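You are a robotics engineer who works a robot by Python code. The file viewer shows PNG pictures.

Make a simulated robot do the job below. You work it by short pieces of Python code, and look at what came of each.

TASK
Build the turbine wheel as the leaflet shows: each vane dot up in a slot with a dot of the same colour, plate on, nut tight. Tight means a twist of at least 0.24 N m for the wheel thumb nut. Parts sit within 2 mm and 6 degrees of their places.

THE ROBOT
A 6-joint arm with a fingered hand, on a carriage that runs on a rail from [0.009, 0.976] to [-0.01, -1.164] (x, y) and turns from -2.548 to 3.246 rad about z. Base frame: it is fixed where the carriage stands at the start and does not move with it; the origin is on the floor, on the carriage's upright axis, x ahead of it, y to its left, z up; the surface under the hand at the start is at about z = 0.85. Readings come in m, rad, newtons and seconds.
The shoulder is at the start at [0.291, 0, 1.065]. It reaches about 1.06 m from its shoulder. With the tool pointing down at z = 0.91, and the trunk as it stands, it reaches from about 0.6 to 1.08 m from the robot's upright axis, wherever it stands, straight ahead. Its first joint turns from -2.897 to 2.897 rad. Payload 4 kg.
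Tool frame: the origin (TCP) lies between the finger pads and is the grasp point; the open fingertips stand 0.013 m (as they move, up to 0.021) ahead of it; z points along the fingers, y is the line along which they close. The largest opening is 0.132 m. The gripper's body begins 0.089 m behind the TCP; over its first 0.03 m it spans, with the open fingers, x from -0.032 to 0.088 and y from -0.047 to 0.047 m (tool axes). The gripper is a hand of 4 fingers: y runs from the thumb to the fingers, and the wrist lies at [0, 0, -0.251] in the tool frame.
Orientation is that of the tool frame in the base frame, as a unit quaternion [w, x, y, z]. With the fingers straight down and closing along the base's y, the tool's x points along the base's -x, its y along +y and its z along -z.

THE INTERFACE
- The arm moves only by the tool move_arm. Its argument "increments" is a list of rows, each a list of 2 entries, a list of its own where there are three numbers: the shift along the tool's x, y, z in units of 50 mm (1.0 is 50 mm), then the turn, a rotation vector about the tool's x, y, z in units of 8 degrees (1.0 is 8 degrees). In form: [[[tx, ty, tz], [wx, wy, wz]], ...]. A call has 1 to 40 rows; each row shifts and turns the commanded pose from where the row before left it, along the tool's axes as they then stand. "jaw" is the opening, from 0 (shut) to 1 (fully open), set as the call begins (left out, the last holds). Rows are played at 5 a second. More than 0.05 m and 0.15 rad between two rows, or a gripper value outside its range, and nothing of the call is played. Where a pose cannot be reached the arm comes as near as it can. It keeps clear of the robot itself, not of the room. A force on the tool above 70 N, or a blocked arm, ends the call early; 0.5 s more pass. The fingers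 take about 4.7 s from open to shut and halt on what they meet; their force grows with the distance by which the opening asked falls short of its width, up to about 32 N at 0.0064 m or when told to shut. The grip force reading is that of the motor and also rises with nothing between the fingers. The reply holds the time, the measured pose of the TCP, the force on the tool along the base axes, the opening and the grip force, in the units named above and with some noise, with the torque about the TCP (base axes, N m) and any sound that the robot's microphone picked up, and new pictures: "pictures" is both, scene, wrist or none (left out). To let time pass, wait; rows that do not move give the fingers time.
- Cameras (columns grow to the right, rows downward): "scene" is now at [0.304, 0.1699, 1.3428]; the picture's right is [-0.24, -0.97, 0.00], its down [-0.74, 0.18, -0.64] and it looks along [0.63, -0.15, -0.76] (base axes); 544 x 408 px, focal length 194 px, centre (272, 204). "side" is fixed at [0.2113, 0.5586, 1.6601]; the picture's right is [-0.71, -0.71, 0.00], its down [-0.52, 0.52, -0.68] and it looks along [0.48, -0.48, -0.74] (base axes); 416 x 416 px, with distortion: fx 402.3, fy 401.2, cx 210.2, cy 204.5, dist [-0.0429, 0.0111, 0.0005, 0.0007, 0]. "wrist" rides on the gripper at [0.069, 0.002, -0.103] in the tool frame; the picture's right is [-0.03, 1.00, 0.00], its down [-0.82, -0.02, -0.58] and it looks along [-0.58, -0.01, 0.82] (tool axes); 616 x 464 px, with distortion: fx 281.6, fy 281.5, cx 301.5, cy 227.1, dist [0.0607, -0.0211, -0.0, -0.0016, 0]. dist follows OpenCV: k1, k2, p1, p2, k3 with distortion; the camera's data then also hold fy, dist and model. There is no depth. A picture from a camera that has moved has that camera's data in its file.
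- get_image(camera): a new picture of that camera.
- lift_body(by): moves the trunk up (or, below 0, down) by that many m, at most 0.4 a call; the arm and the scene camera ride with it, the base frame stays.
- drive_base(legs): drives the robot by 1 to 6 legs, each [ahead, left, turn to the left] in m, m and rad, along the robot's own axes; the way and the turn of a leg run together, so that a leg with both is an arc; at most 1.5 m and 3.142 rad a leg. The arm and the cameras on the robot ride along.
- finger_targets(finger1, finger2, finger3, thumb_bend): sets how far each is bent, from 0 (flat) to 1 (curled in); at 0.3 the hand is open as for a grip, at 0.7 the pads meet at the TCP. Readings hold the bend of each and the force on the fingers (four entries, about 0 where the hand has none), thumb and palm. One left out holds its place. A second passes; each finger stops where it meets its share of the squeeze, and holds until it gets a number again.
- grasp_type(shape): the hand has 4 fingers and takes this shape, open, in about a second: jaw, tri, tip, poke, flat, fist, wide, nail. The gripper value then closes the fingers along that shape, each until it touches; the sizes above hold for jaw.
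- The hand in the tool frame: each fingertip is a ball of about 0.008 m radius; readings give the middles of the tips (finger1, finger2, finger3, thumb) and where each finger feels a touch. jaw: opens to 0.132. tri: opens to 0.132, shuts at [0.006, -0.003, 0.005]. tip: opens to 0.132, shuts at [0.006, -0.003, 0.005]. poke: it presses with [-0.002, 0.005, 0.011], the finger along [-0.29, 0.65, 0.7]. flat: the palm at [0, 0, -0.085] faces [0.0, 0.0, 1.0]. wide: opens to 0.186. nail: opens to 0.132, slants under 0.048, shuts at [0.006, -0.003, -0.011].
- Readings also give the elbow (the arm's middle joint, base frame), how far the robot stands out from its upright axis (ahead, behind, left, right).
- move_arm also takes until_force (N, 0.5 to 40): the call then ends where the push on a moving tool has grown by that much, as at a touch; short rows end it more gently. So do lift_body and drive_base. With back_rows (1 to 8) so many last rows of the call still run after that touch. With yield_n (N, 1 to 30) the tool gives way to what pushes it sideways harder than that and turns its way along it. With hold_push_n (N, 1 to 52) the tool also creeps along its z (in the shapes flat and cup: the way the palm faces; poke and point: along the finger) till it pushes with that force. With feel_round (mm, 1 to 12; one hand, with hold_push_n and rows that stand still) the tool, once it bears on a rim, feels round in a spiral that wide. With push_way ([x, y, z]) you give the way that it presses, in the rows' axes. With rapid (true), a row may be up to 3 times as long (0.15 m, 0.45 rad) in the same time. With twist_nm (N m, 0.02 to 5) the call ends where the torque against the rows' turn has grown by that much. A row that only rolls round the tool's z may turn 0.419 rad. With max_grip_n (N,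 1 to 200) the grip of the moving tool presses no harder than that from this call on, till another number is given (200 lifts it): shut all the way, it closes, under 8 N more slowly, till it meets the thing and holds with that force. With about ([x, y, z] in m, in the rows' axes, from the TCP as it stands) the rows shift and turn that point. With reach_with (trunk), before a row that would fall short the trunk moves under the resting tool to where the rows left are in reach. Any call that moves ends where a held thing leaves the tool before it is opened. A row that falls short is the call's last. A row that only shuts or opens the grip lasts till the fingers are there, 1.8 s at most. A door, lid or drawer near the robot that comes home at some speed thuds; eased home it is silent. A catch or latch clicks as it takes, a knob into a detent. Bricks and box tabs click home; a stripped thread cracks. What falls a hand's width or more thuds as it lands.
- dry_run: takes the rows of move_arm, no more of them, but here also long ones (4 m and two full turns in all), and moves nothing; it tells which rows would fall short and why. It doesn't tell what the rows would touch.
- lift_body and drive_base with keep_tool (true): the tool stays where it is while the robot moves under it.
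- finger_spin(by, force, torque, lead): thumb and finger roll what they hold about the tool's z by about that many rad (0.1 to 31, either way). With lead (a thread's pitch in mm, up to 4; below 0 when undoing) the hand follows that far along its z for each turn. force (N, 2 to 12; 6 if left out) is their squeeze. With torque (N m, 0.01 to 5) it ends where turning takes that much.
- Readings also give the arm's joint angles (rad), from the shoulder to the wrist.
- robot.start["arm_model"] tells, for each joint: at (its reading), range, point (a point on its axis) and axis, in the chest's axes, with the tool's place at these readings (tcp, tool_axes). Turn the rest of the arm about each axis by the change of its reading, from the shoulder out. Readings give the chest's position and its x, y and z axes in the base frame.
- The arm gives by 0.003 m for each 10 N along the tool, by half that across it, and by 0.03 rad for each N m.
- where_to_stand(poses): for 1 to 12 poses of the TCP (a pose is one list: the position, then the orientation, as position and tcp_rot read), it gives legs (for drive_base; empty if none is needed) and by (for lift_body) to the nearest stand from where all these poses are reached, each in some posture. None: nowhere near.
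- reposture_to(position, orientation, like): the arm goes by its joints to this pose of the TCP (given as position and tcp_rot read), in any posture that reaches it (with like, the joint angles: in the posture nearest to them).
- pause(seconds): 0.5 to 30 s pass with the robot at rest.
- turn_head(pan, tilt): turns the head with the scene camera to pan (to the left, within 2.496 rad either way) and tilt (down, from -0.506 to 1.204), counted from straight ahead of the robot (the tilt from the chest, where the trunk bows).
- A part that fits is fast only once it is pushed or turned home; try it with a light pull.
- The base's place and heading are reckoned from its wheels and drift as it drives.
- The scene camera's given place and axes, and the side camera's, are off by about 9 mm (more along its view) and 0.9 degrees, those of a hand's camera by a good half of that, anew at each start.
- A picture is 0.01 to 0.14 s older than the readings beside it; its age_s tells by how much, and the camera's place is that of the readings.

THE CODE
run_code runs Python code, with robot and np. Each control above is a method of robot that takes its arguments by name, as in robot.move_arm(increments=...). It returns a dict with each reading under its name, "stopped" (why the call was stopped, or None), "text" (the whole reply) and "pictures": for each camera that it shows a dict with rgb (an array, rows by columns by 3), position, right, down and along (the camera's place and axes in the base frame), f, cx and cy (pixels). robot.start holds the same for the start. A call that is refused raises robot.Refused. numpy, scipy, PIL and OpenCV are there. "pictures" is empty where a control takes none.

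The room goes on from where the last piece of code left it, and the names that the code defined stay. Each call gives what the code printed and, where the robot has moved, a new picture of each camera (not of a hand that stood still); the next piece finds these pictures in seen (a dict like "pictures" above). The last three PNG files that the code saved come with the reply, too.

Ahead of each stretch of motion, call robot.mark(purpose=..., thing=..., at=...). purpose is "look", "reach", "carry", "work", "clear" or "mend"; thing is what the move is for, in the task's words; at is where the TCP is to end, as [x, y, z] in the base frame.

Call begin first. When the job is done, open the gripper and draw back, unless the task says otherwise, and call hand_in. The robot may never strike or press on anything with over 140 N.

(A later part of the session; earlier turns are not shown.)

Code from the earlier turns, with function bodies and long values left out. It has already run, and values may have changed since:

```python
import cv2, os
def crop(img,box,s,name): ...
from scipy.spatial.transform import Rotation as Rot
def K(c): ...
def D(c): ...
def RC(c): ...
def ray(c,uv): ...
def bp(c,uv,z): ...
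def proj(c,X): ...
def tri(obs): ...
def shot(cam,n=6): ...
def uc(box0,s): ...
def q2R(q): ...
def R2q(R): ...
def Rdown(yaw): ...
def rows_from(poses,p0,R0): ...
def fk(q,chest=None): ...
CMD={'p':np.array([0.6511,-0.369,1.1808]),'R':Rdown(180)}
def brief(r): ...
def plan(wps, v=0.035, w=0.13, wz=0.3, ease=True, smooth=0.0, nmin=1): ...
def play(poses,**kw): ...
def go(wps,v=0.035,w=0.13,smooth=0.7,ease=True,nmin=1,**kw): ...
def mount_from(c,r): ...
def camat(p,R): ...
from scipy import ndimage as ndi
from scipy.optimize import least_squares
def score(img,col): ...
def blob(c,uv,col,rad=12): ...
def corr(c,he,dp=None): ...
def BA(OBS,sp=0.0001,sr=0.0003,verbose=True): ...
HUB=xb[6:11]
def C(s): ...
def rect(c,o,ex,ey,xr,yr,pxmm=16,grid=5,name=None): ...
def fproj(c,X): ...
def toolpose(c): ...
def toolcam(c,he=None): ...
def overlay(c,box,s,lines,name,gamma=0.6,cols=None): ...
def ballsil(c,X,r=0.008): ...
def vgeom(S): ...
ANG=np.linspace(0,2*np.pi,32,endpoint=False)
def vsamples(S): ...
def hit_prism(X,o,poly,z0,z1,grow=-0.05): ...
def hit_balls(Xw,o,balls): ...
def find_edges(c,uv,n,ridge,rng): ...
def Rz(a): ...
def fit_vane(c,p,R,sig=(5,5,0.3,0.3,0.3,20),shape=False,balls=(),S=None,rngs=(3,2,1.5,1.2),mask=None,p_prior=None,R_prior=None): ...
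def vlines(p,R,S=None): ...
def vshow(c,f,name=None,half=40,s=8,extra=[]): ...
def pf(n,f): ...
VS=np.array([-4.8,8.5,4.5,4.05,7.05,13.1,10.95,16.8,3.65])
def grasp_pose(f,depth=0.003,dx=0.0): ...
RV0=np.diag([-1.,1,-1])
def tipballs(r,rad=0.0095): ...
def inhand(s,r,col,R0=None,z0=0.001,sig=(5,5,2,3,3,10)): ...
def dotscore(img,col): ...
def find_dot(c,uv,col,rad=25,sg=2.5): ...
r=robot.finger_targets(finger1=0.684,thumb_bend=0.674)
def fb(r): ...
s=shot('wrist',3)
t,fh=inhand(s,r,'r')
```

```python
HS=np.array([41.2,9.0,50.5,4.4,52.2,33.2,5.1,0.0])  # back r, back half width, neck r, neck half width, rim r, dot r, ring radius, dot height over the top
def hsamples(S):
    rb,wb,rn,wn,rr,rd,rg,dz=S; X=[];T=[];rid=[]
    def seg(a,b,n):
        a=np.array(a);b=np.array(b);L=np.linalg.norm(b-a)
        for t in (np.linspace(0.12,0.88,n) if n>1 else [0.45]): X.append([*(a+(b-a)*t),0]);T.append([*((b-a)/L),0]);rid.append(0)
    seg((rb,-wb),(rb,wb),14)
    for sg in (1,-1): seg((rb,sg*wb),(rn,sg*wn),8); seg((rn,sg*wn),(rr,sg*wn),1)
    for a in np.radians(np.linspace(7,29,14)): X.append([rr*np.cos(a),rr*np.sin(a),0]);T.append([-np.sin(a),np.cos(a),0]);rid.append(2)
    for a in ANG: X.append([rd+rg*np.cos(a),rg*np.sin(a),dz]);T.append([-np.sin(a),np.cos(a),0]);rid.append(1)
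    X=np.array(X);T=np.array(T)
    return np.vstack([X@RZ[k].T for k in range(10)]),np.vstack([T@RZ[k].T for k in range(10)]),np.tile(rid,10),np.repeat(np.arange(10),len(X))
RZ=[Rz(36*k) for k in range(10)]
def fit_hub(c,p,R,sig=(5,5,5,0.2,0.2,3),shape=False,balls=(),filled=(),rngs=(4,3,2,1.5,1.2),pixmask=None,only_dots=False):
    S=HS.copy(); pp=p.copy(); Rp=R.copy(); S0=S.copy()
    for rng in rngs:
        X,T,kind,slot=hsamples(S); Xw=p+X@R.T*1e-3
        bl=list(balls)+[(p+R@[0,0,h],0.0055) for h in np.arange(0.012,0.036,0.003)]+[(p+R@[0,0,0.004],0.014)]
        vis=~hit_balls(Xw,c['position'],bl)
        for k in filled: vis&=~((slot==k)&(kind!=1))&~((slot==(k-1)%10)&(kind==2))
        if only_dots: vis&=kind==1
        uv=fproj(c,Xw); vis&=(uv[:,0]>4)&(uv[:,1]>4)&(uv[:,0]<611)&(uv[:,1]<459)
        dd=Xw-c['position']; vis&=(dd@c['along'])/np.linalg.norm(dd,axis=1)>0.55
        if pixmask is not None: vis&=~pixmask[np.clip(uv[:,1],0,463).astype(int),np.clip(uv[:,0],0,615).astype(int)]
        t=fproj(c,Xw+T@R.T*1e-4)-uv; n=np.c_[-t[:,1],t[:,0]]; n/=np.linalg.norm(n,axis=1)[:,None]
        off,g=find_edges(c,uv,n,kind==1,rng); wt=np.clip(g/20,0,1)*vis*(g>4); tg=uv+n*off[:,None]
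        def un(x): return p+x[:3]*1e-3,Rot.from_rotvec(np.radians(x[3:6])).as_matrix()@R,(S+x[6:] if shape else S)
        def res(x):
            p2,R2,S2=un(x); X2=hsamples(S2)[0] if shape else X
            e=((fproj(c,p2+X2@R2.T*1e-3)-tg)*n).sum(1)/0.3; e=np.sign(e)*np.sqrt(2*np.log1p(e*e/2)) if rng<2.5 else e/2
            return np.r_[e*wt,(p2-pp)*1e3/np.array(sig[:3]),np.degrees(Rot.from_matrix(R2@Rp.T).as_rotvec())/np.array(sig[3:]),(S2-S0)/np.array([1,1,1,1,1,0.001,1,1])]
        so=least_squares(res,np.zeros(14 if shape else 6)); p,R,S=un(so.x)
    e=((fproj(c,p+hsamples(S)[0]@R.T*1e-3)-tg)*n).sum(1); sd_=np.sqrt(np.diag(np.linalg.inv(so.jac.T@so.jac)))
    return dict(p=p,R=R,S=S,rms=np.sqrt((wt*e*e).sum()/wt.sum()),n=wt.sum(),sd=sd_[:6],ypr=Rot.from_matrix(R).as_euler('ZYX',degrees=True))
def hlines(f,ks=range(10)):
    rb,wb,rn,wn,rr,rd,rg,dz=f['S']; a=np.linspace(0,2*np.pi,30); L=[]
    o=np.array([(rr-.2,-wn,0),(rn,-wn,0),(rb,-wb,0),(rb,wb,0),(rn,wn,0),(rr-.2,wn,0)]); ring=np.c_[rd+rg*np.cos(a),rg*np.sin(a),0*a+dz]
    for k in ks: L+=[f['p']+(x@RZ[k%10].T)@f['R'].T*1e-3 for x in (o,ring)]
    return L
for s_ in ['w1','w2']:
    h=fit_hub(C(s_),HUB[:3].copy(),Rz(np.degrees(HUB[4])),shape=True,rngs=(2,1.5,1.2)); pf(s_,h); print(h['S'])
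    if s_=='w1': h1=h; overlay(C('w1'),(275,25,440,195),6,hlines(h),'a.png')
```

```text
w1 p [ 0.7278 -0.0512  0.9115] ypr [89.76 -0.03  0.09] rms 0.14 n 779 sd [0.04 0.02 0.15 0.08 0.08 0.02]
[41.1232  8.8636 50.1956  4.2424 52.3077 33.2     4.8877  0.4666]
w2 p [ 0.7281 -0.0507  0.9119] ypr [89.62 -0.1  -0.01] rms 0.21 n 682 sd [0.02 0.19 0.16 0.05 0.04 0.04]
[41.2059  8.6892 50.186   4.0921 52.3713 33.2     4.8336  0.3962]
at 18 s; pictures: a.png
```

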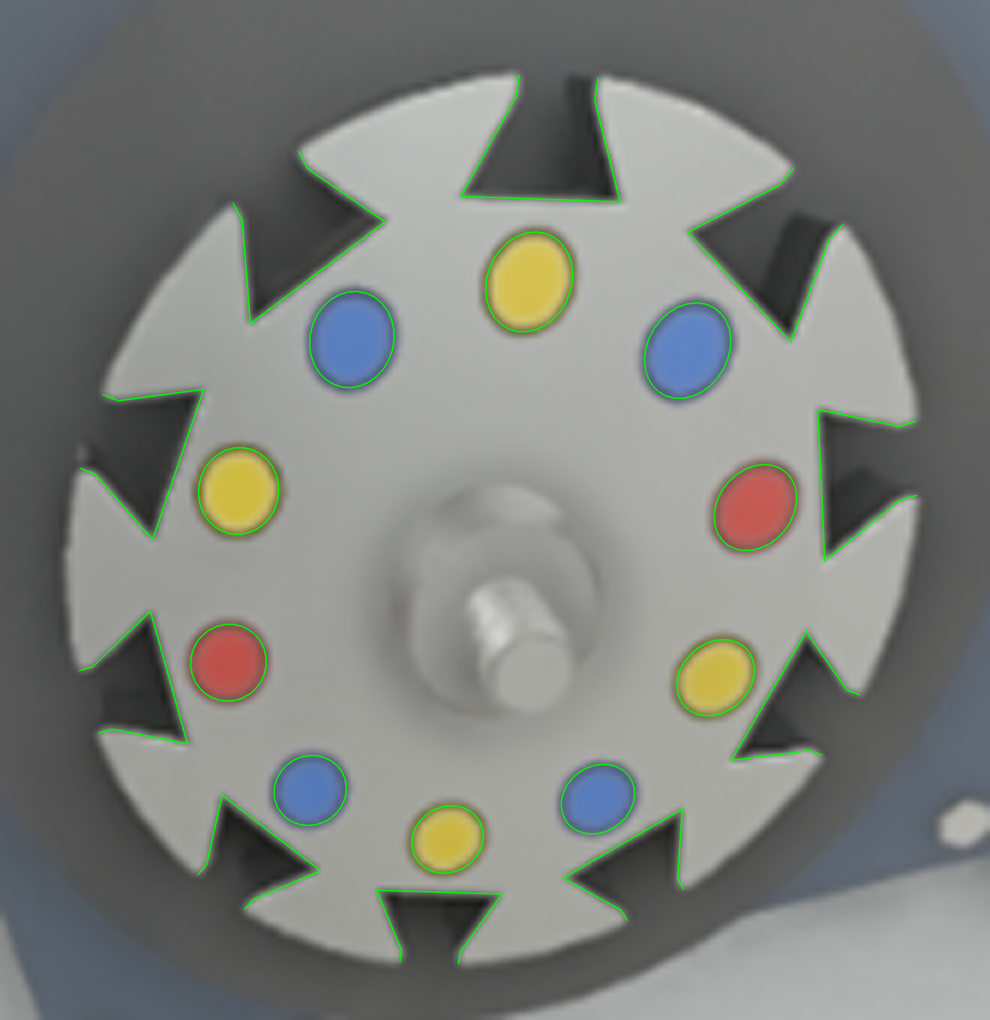

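```python
HS=np.array([41.1,8.9,50.2,4.28,52.25,33.2,4.9,0.43]); HB=dict(p=np.array([0.7279,-0.0511,0.9116]),R=Rz(89.7))
RDOT=0.04625; VH=0.0168
def slot_pose(k,h,hub=None):   # vane pose with its underside h above the hub's top
    hub=HB if hub is None else hub
    R=hub['R']@RZ[k]; return hub['p']+R@np.array([RDOT,0,VH+h]),R
def tool_for(vp,vR,fh):
    R=vR@fh['R'].T; return vp-R@fh['p'],R
fh0=dict(p=fh['p'],R=RV0)
tp,tR=tool_for(*slot_pose(5,0.010),fh0); print(tp)
robot.mark(purpose='carry',thing='first red-dot vane',at=list(map(float,tp-[0,0,0.014])))
p0=CMD['p']
r=go([(p0+[0,0,0.04],CMD['R']),((0.752,0.10,0.985),Rdown(74)),((0.735,-0.05,0.992),Rdown(86)),(tp+[0,0,0.035],tR),(tp,tR)],v=0.03); fb(r)
def finger_balls(r,pt,Rt):
    B=[]
    for x in r['fingertips']:
        x=np.array(x); sg=np.sign(x[1]-(r['fingertips'][0][1]+r['fingertips'][3][1])/2)
        for d in np.arange(0,0.07,0.008): B.append((pt+Rt@(x+[0.001,-0.001,0]+d*np.array([0,0.68*sg,-0.73])),0.0105+d*0.08))
    return B
def measure(r,k,col,filled=(),R0=None,z0=0.001,show='a.png',n=4):
    s=shot('wrist',n); t,fh=inhand(s,r,col,R0=R0,z0=z0); c=C(s); pt,Rt=toolpose(s)
    vp,vR=pt+Rt@fh['p'],Rt@fh['R']
    balls=finger_balls(r,pt,Rt)
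    pm=np.zeros((464,616),np.uint8)
    for pc in vgeom(VS)[0]:
        q=np.array([(*a,z) for a in pc for z in (0,-16.8)]); cv2.fillConvexPoly(pm,cv2.convexHull(np.round(fproj(c,vp+q@vR.T*1e-3)).astype(np.int32)),1)
    pm=ndi.binary_dilation(pm>0,iterations=3)
    h=fit_hub(c,HB['p'].copy(),HB['R'],sig=(3,3,3,0.15,0.15,0.3),balls=balls,filled=filled,pixmask=pm,rngs=(6,4,3,2,1.5,1.2))
    Rs=h['R']@RZ[k]; bot=Rs.T@(vp+vR@[0,0,-VH]-h['p'])-[RDOT,0,0]; rel=np.degrees(Rot.from_matrix(Rs.T@vR).as_rotvec())
    pf(' in hand',fh); pf(' hub',h); print(' underside in slot axes mm',np.round(bot*1e3,2),'turn deg',np.round(rel,2))
    if show:
        u=fproj(c,vp).astype(int); overlay(c,(u[0]-80,u[1]-85,u[0]+80,u[1]+45),7,hlines(h,[k-1,k,k+1])+vlines(vp,vR),show,cols=[(0,255,255)]*6+[(0,255,0)]*99)
    return dict(s=s,fh=fh,h=h,bot=bot,rel=rel,Rs=Rs,vp=vp,vR=vR,pt=pt,Rt=Rt)
m=measure(r,5,'r')
```

```text
[ 0.7324 -0.1155  0.9395]
t 21.5 pos [0.7344, -0.1158, 0.9375] err mm [ 2.  -0.3 -2. ] rot err [-0.16  0.   -0.1 ] F [-0.2, 0.0, 0.2] T [-0.03, -0.01, 0.0] open 0.012 grip 3.1 ff [3.4, 0.1, 0.1, 0.0, 2.9, 0.0] q [0.255, 0.353, 0.0, 2.084, -0.003, 0.707, -0.244] STOP: None
   extra {'touch': [[0.0192, 0.0044, 0.0062], None, None, [0.02, -0.0123, 0.0054]], "joints allow a turn about the tool's z of": [3.142, -2.618]}
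  bend [0.69, 0.58, 0.58, 0.65] ff [3.4, 0.1, 0.1, 0.0, 2.9, 0.0] tips [0.0181, 0.0104, 0.0063] [0.0179, -0.0168, 0.0061] touch [[0.0192, 0.0044, 0.0062], None, None, [0.02, -0.0123, 0.0054]] open 0.012 None
 in hand p [ 0.0178 -0.0052  0.0003] ypr [ 179.87  -11.01 -177.89] rms 0.30 n 142 sd [0.09 0.04 0.16 0.35 0.16 0.21]
 hub p [ 0.7265 -0.0497  0.9122] ypr [89.7  -0.05 -0.02] rms 0.29 n 387 sd [0.02 0.01 0.04 0.09 0.08 0.02]
 underside in slot axes mm [-0.18  1.52  8.79] turn deg [ 1.91 10.75 -0.11]
at 22 s; pictures: scene, wrist, side, a.png
```

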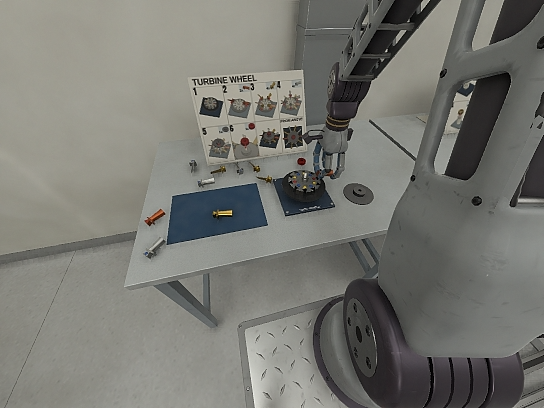

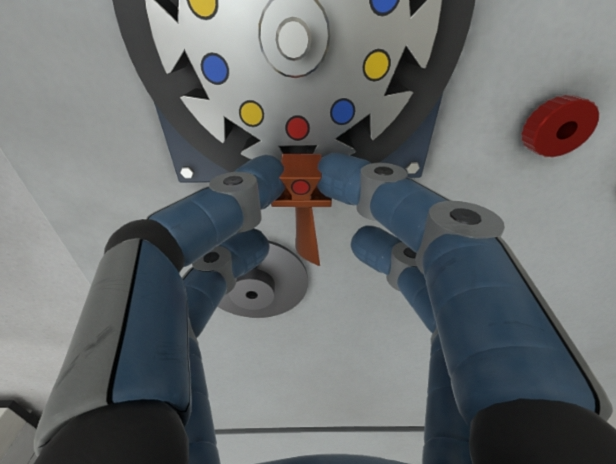

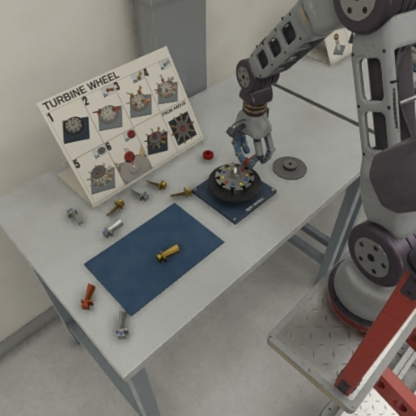

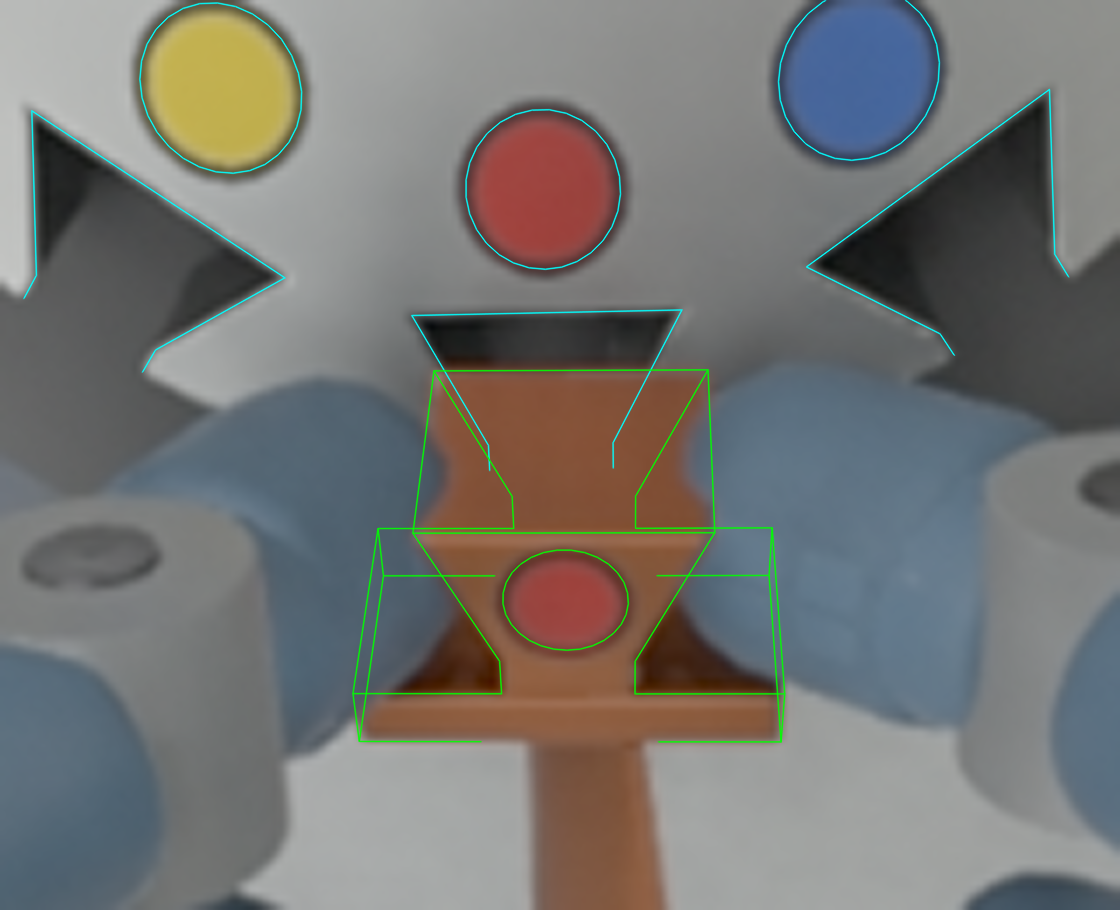

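```python
def corrected(m,k,h,extra_pitch=0,dr=0,rot=True):
    vp,vR=slot_pose(k,h,m['h']); bot=vp-vR@[0,0,VH]+vR@[dr,0,0]
    vR=vR@Rot.from_euler('y',extra_pitch,degrees=True).as_matrix() if rot else m['vR']; vp=bot+vR@[0,0,VH]
    tp,tR=tool_for(vp,vR,m['fh']); return CMD['p']+tp-m['pt'],tR@m['Rt'].T@CMD['R']
tp,tR=corrected(m,5,0.0025,extra_pitch=-1.5)
r=go([(tp,tR)],w=0.08,ease=False); fb(r)
m=measure(r,5,'r',R0=m['fh']['R'])
```

```text
t 22.5 pos [0.7326, -0.113, 0.9374] err mm [ 1.  -1.4  0.3] rot err [-0.09 -0.17 -0.09] F [0.0, 0.5, -0.5] T [0.0, 0.0, -0.01] open 0.012 grip 3.5 ff [3.4, 0.1, 0.1, 0.0, 3.1, 0.1] q [0.127, 0.358, 0.0, 2.101, -0.337, 0.716, 0.136] STOP: None
   extra {'touch': [[0.0184, 0.0051, 0.0065], None, None, [0.0202, -0.0119, 0.0053]], "joints allow a turn about the tool's z of": [2.793, -3.142]}
  bend [0.69, 0.58, 0.58, 0.65] ff [3.4, 0.1, 0.1, 0.0, 3.1, 0.1] tips [0.0181, 0.0104, 0.0063] [0.0179, -0.0168, 0.0061] touch [[0.0184, 0.0051, 0.0065], None, None, [0.0202, -0.0119, 0.0053]] open 0.012 None
 in hand p [ 0.0175 -0.0053  0.0005] ypr [ 179.09  -12.19 -177.07] rms 0.27 n 161 sd [0.08 0.03 0.16 0.31 0.14 0.21]
 hub p [ 0.7271 -0.0498  0.9136] ypr [89.48  0.11  0.06] rms 0.34 n 367 sd [0.03 0.02 0.04 0.07 0.07 0.04]
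 underside in slot axes mm [-0.28  0.22  3.59] turn deg [ 0.96 -0.2   0.81]
at 23 s; pictures: scene, wrist, side, a.png
```

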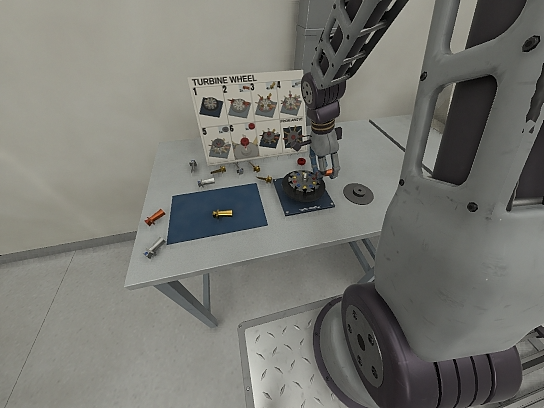

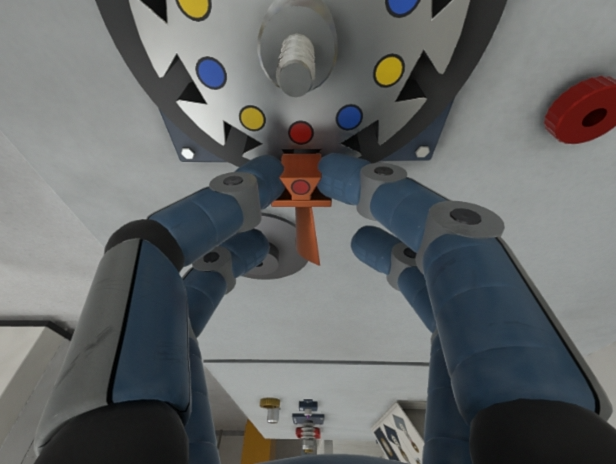

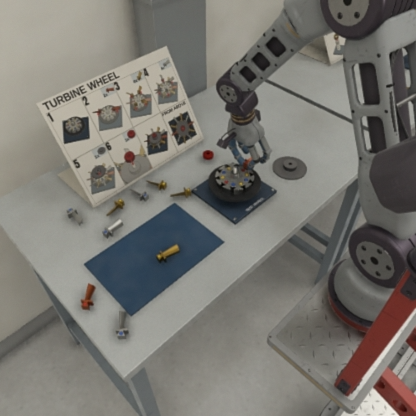

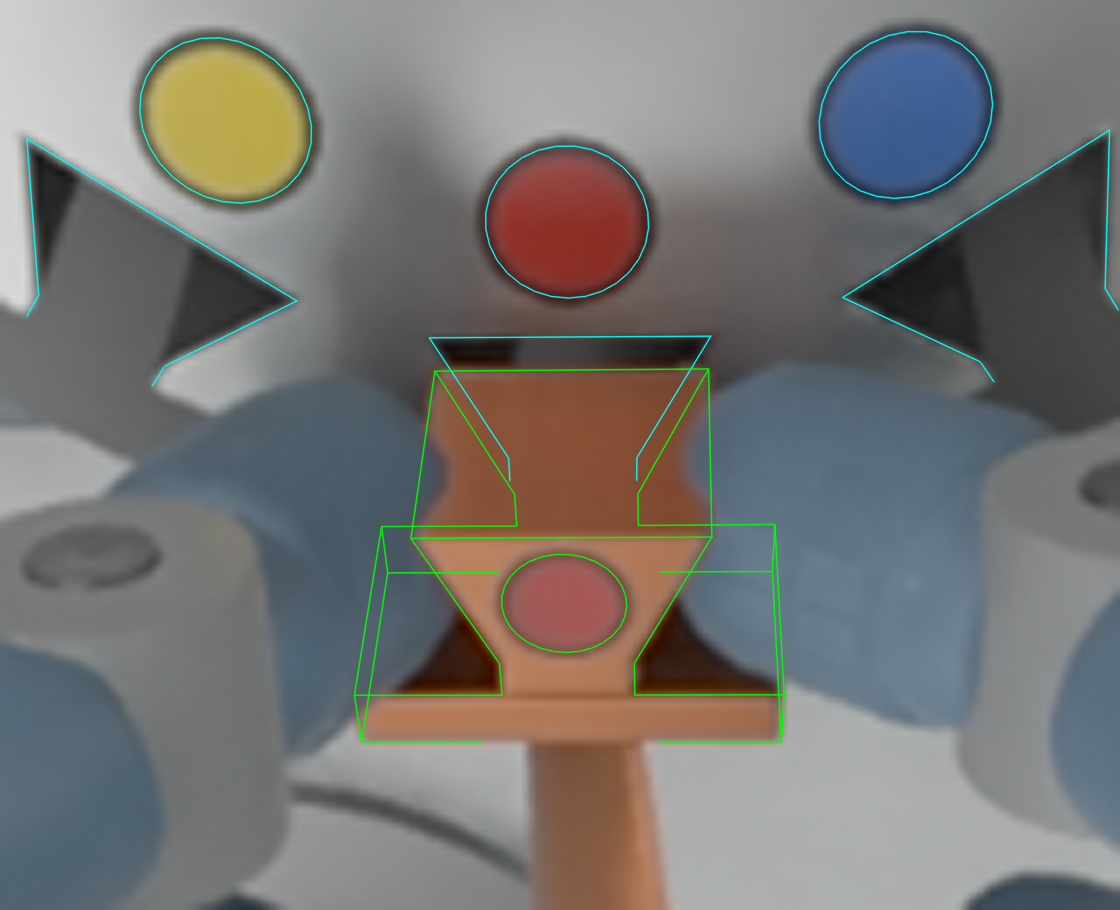

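```python
def sync(r):
    CMD['p']=np.array(r['position'],float); 
t1,R1_=corrected(m,5,0.0015,dr=0.0002); t2=t1-[0,0,0.0065]
r=go([(t1,R1_),(t2,R1_)],v=0.001,ease=False,smooth=0,until_force=2.5); fb(r)
if r['stopped']: sync(r)
m=measure(r,5,'r',R0=m['fh']['R'])
```

```text
t 24.1 pos [0.7298, -0.1116, 0.9325] err mm [-1.6  0.7  4.2] rot err [0.01 0.46 0.3 ] F [-5.8, 0.4, 3.8] T [0.11, 0.12, 0.12] open 0.0116 grip 4.9 ff [1.6, 0.1, 0.0, 0.0, 8.8, 0.0] q [0.131, 0.372, 0.0, 2.091, -0.323, 0.738, 0.124] STOP: stopped in row 6: the force on the tool changed by as much as was asked; the commanded pose now lies on the row's line, as far along as the tool got
   extra {'touch': [[0.0191, 0.0121, 0.0055], None, None, [0.0183, -0.0062, 0.0074]], "joints allow a turn about the tool's z of": [2.793, -3.142], 'stopped in row 6': "the force on the tool changed by as much as was asked; the commanded pose now lies on the row's line, as far along as the tool got"}
  bend [0.64, 0.58, 0.58, 0.69] ff [1.6, 0.1, 0.0, 0.0, 8.8, 0.0] tips [0.0185, 0.0169, 0.0051] [0.0178, -0.0093, 0.0061] touch [[0.0191, 0.0121, 0.0055], None, None, [0.0183, -0.0062, 0.0074]] open 0.0116 stopped in row 6: the force on the tool changed by as much as was asked; the commanded pose now lies on the row's line, as far along as the tool got
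 in hand p [ 0.0173  0.0024 -0.0001] ypr [-178.29  -15.36  173.47] rms 0.31 n 141 sd [0.11 0.03 0.21 0.29 0.21 0.18]
 hub p [ 0.7271 -0.05    0.913 ] ypr [89.67  0.05  0.01] rms 0.35 n 353 sd [0.03 0.02 0.03 0.07 0.07 0.03]
 underside in slot axes mm [-0.84  2.26  1.01] turn deg [-9.46  3.37 -2.11]
at 24 s; pictures: scene, wrist, side, a.png
```

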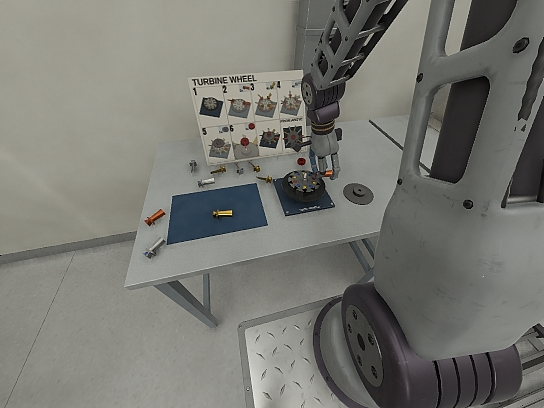

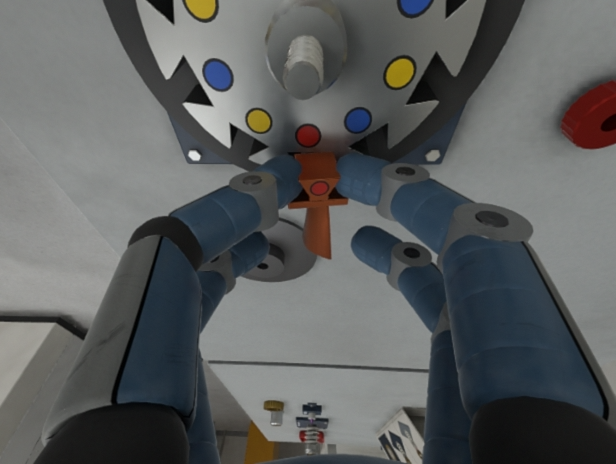

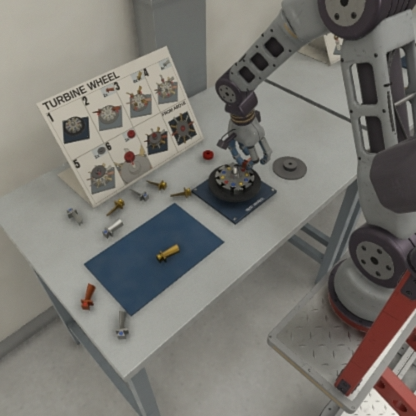

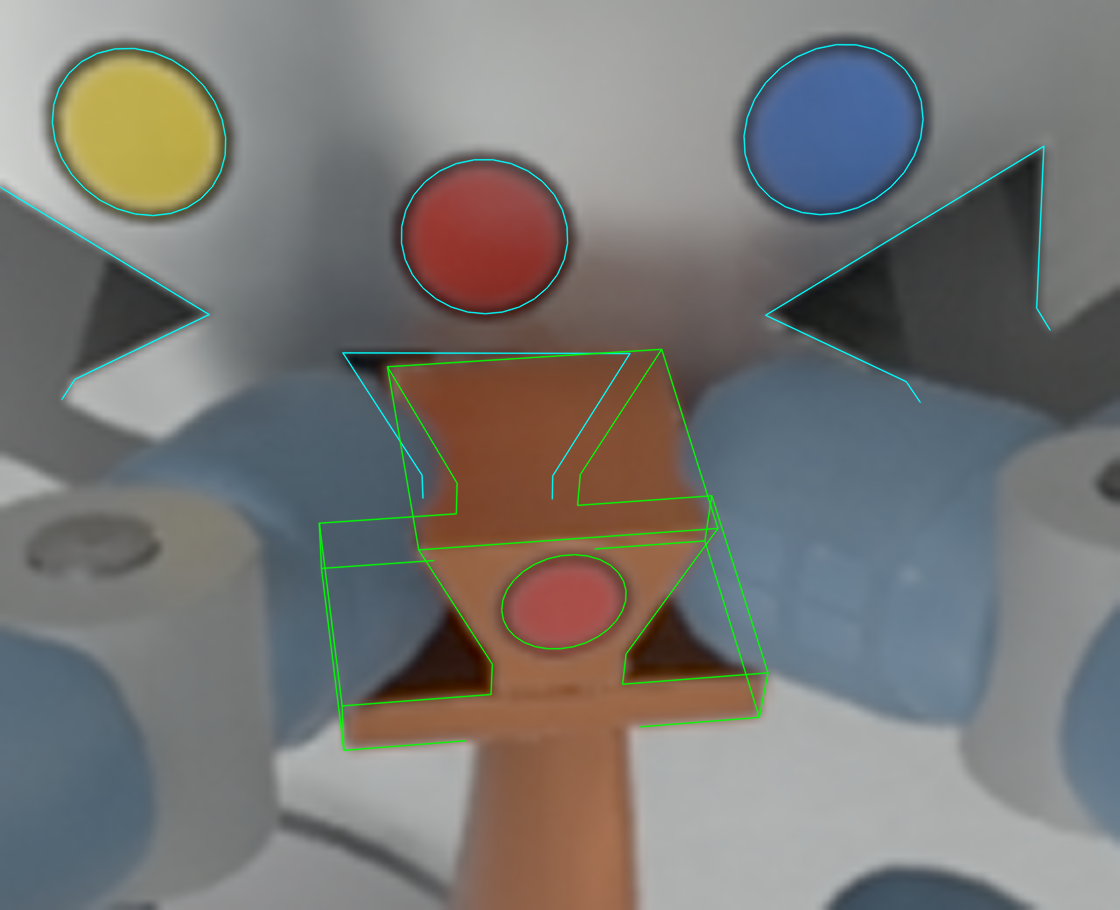

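```python
CMD['p']=np.array([t2[0],t2[1],0.9325])
robot.mark(purpose='mend',thing='first red-dot vane',at=list(map(float,CMD['p']+[0,0,0.004])))
r=go([(CMD['p']+[-0.003,0,0.004],CMD['R'])],v=0.002,ease=False,max_grip_n=10); fb(r)
m=measure(r,5,'r',R0=m['fh']['R'])
```

```text
t 25.2 pos [0.7286, -0.1112, 0.9368] err mm [0.2 1.1 0.3] rot err [-0.06  0.35  0.07] F [-1.3, -0.3, 1.1] T [-0.01, 0.03, 0.01] open 0.0117 grip 3.4 ff [3.0, 0.0, 0.0, 0.0, 3.8, 0.0] q [0.131, 0.361, 0.0, 2.094, -0.323, 0.742, 0.126] STOP: None
   extra {'touch': [[0.0201, 0.0076, 0.0068], None, None, [0.0191, -0.0093, 0.0061]], "joints allow a turn about the tool's z of": [2.793, -3.142]}
  bend [0.67, 0.58, 0.58, 0.68] ff [3.0, 0.0, 0.0, 0.0, 3.8, 0.0] tips [0.0183, 0.0137, 0.0062] [0.0189, -0.0135, 0.0052] touch [[0.0201, 0.0076, 0.0068], None, None, [0.0191, -0.0093, 0.0061]] open 0.0117 None
 in hand p [ 0.0169 -0.0025  0.0039] ypr [-178.83  -19.46 -176.99] rms 0.34 n 115 sd [0.18 0.05 0.35 0.47 0.25 0.29]
 hub p [ 0.7268 -0.0499  0.9123] ypr [89.69  0.08  0.  ] rms 0.33 n 353 sd [0.03 0.02 0.04 0.07 0.07 0.03]
 underside in slot axes mm [-1.04 -1.14  0.54] turn deg [ 0.23  7.3  -2.17]
at 25 s; pictures: scene, wrist, side, a.png
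```

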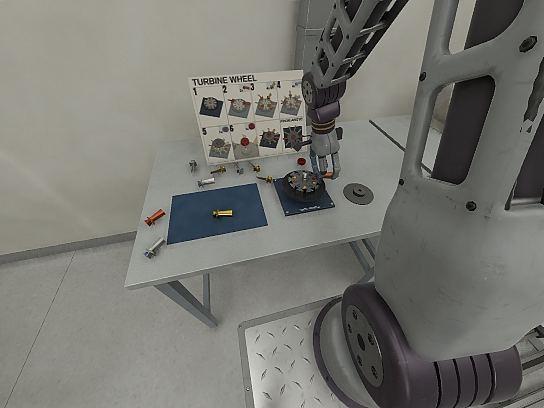

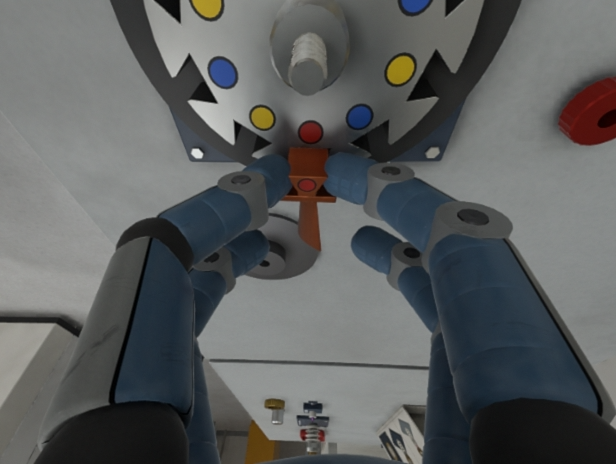

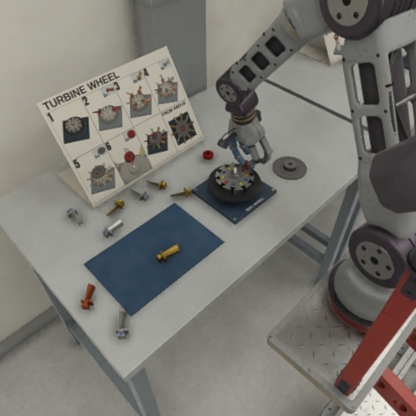

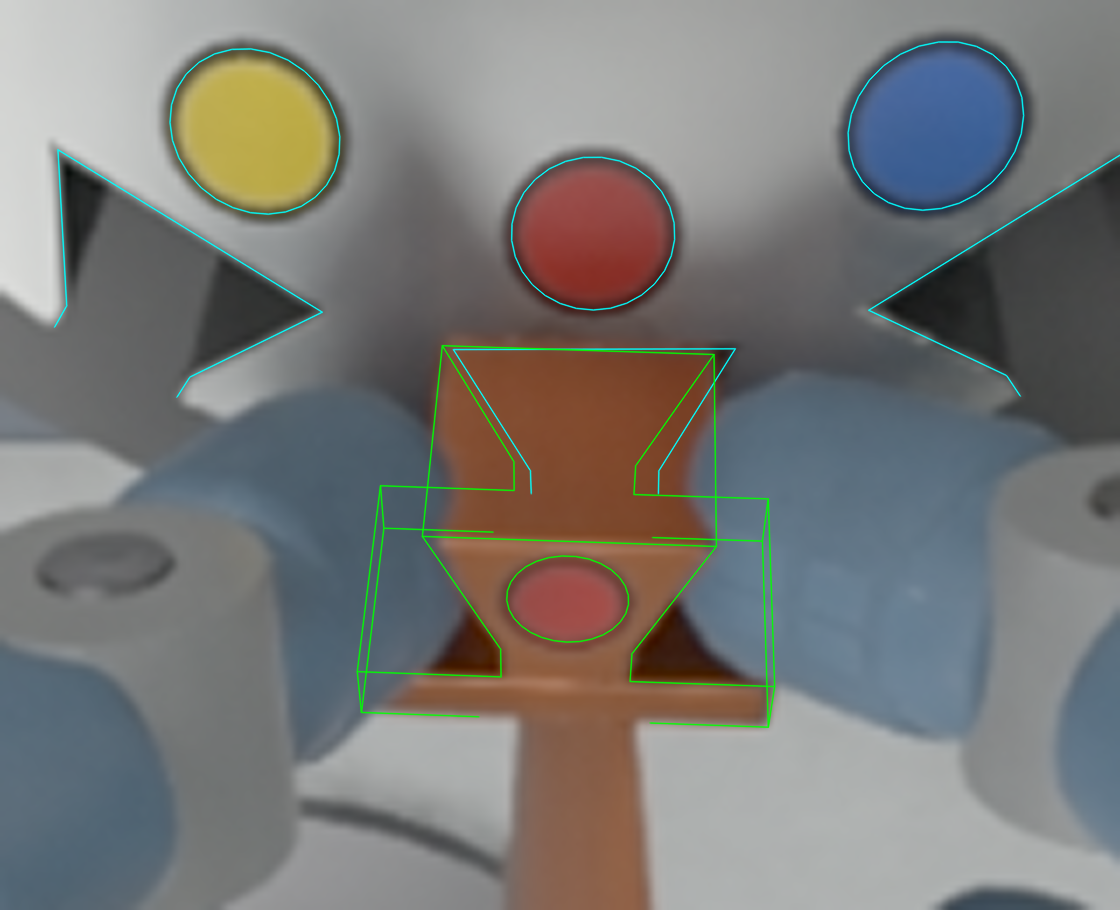

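```python
r=robot.pause(seconds=0.6); print(r['text'])
m=measure(r,5,'r',R0=m['fh']['R'],z0=0.004,show=None,n=10)
overlay(C(m['s']),(265,130,355,215),12,[],'a.png',gamma=0.7)
s2=shot('scene'); crop(s2['rgb'],(295,155,350,200),16,'b.png')
s1=shot('side'); crop(s1['rgb'],(220,135,290,195),14,'c.png')
```

```text
clock: 25.8
position: [0.7287, -0.1113, 0.9368]
tcp_rot: [0.055, 0.707, 0.699, -0.094]
contact_force: [-0.6, 0.7, 0.0]
mean force: [-0.09, -0.23, 0.42]
ft_torque: [0.01, -0.01, -0.04]
opening: 0.0111
grip_force: 5.5
shape: fingers
bend: [0.66, 0.58, 0.58, 0.69]
finger forces: [5.5, 0.0, 0.0, 0.1, 4.8, 0.0]
fingertips: [[0.0175, 0.0153, 0.0069], [-0.018, 0.028, 0.0049], [-0.0179, -0.0282, 0.0053], [0.0195, -0.0129, 0.0058]]
touch: [[0.0195, 0.0099, 0.0079], -, -, [0.02, -0.0072, 0.0051]]
joint angles: [0.131, 0.361, 0.0, 2.094, -0.323, 0.742, 0.126]
elbow: [0.4777, -0.0232, 1.4489]
trunk travel left (down, up): [-0.381, 0.248]
robot x, y, heading: [-0.0012, -0.0001, -0.0]
stands out: [0.798, 0.3, 1.207, 1.395]
chest position: [0.2915, 0.0008, 1.0662]
chest axes: [[1.0, 0.0, 0.0], [0.0, 1.0, 0.0], [0.0, 0.0, 1.0]]
head pan, tilt: [-0.237, 0.869]
 in hand p [0.0174 0.     0.0033] ypr [-177.36  -19.55 -179.52] rms 0.31 n 122 sd [0.18 0.05 0.35 0.44 0.25 0.29]
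 hub p [ 0.7268 -0.0499  0.9122] ypr [89.68  0.04 -0.01] rms 0.33 n 355 sd [0.03 0.02 0.04 0.07 0.07 0.03]
 underside in slot axes mm [-1.59  0.94  0.93] turn deg [-1.89  7.34 -3.43]
at 26 s; pictures: scene, wrist, side, a.png, b.png, c.png
```

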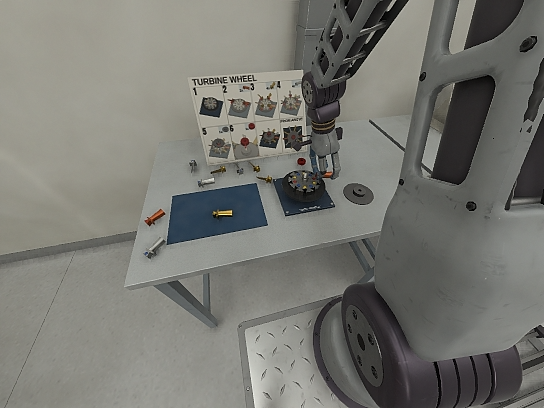

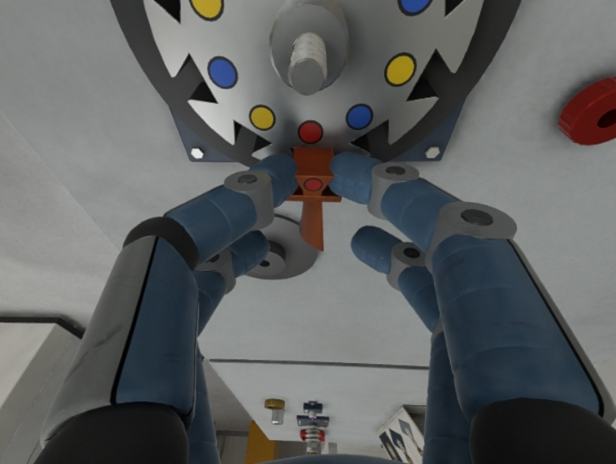

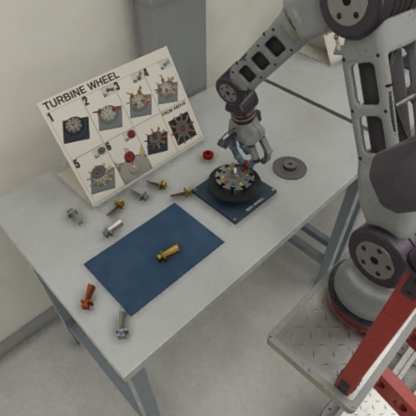

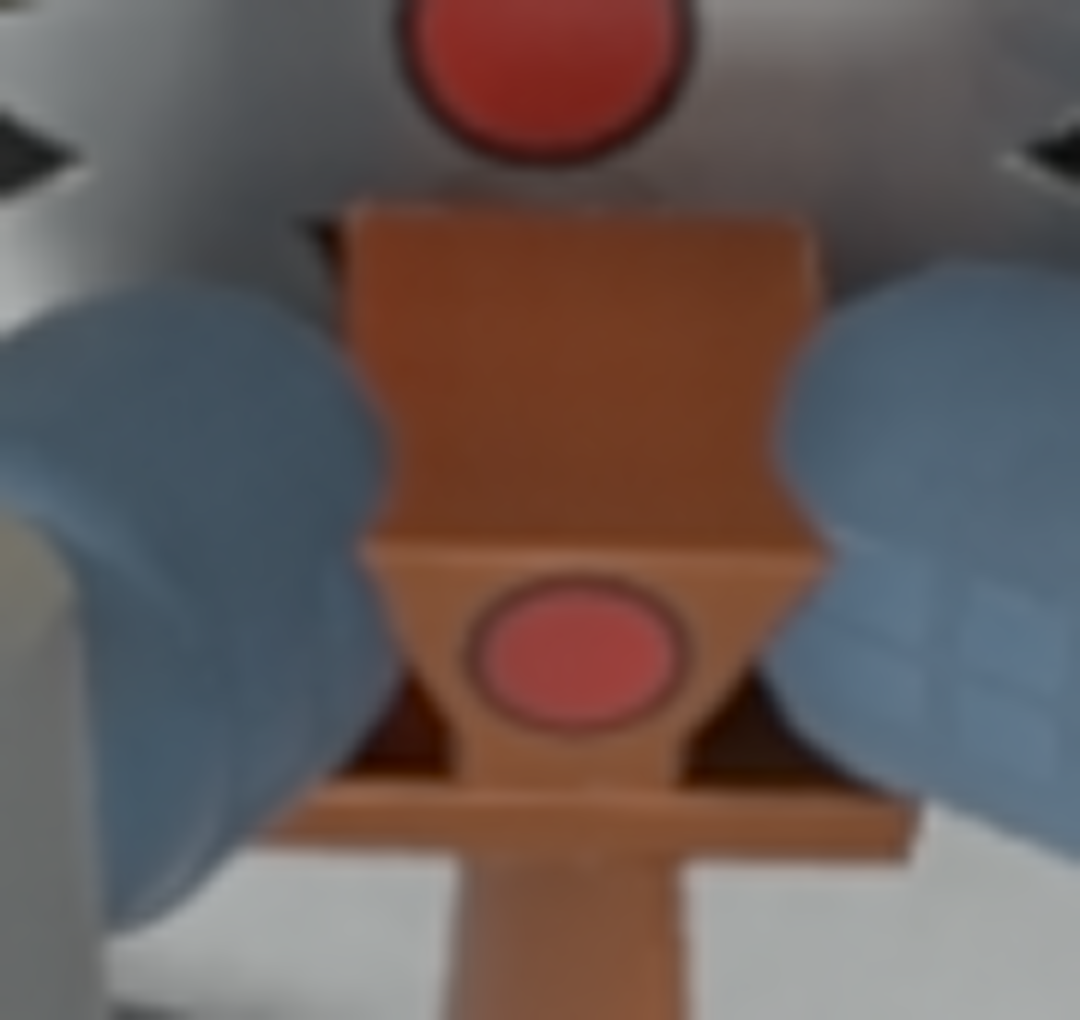

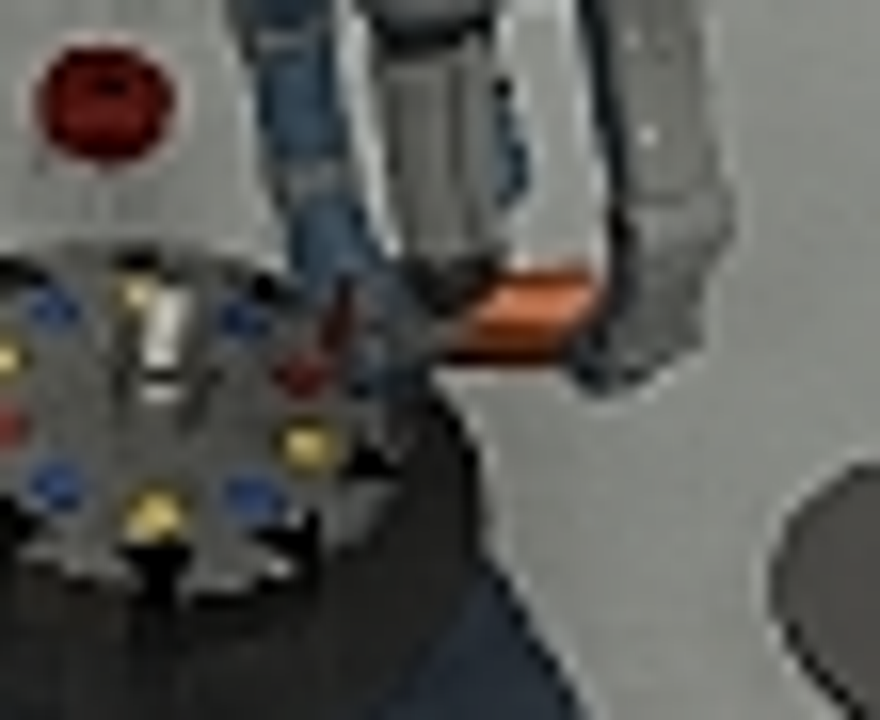

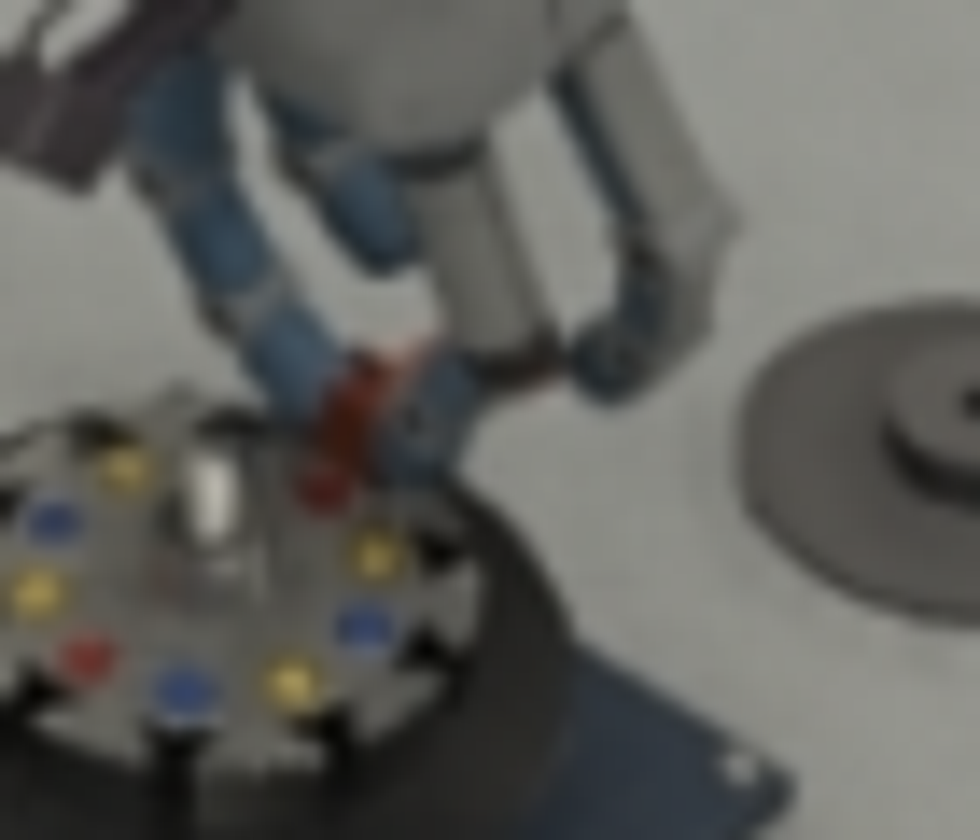

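```python
for i in range(2):
    r=robot.pause(seconds=0.5); fb(r); print(r['mean force'])
    m=measure(r,5,'r',R0=m['fh']['R'],z0=0.0035)
```

```text
bend [0.66, 0.58, 0.58, 0.69] ff [5.6, 0.0, 0.1, 0.0, 4.9, 0.0] tips [0.0175, 0.0153, 0.0069] [0.0195, -0.0129, 0.0058] touch [[0.0197, 0.0098, 0.0073], None, None, [0.0187, -0.0071, 0.005]] open 0.0111 None
[0.06, -0.12, -0.13]
 in hand p [0.0176 0.     0.0029] ypr [-177.1   -19.81 -179.86] rms 0.29 n 122 sd [0.16 0.04 0.32 0.43 0.23 0.28]
 hub p [ 0.7268 -0.0499  0.9122] ypr [89.69  0.03 -0.01] rms 0.33 n 355 sd [0.03 0.02 0.04 0.07 0.07 0.03]
 underside in slot axes mm [-1.92  0.86  1.3 ] turn deg [-2.15  7.6  -3.68]
  bend [0.66, 0.58, 0.58, 0.69] ff [5.4, 0.0, 0.1, 0.0, 4.8, 0.0] tips [0.0175, 0.0153, 0.0069] [0.0195, -0.0129, 0.0058] touch [[0.0195, 0.0101, 0.0085], None, None, [0.0191, -0.0065, 0.0044]] open 0.0111 None
[0.02, 0.22, 0.12]
 in hand p [0.0175 0.0001 0.003 ] ypr [-177.07  -19.77 -179.81] rms 0.31 n 122 sd [0.17 0.04 0.33 0.43 0.24 0.28]
 hub p [ 0.7268 -0.0499  0.9122] ypr [89.71  0.02 -0.03] rms 0.33 n 355 sd [0.03 0.02 0.04 0.07 0.07 0.03]
 underside in slot axes mm [-1.89  0.87  1.29] turn deg [-2.11  7.54 -3.73]
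at 27 s; pictures: scene, wrist, side, a.png
```

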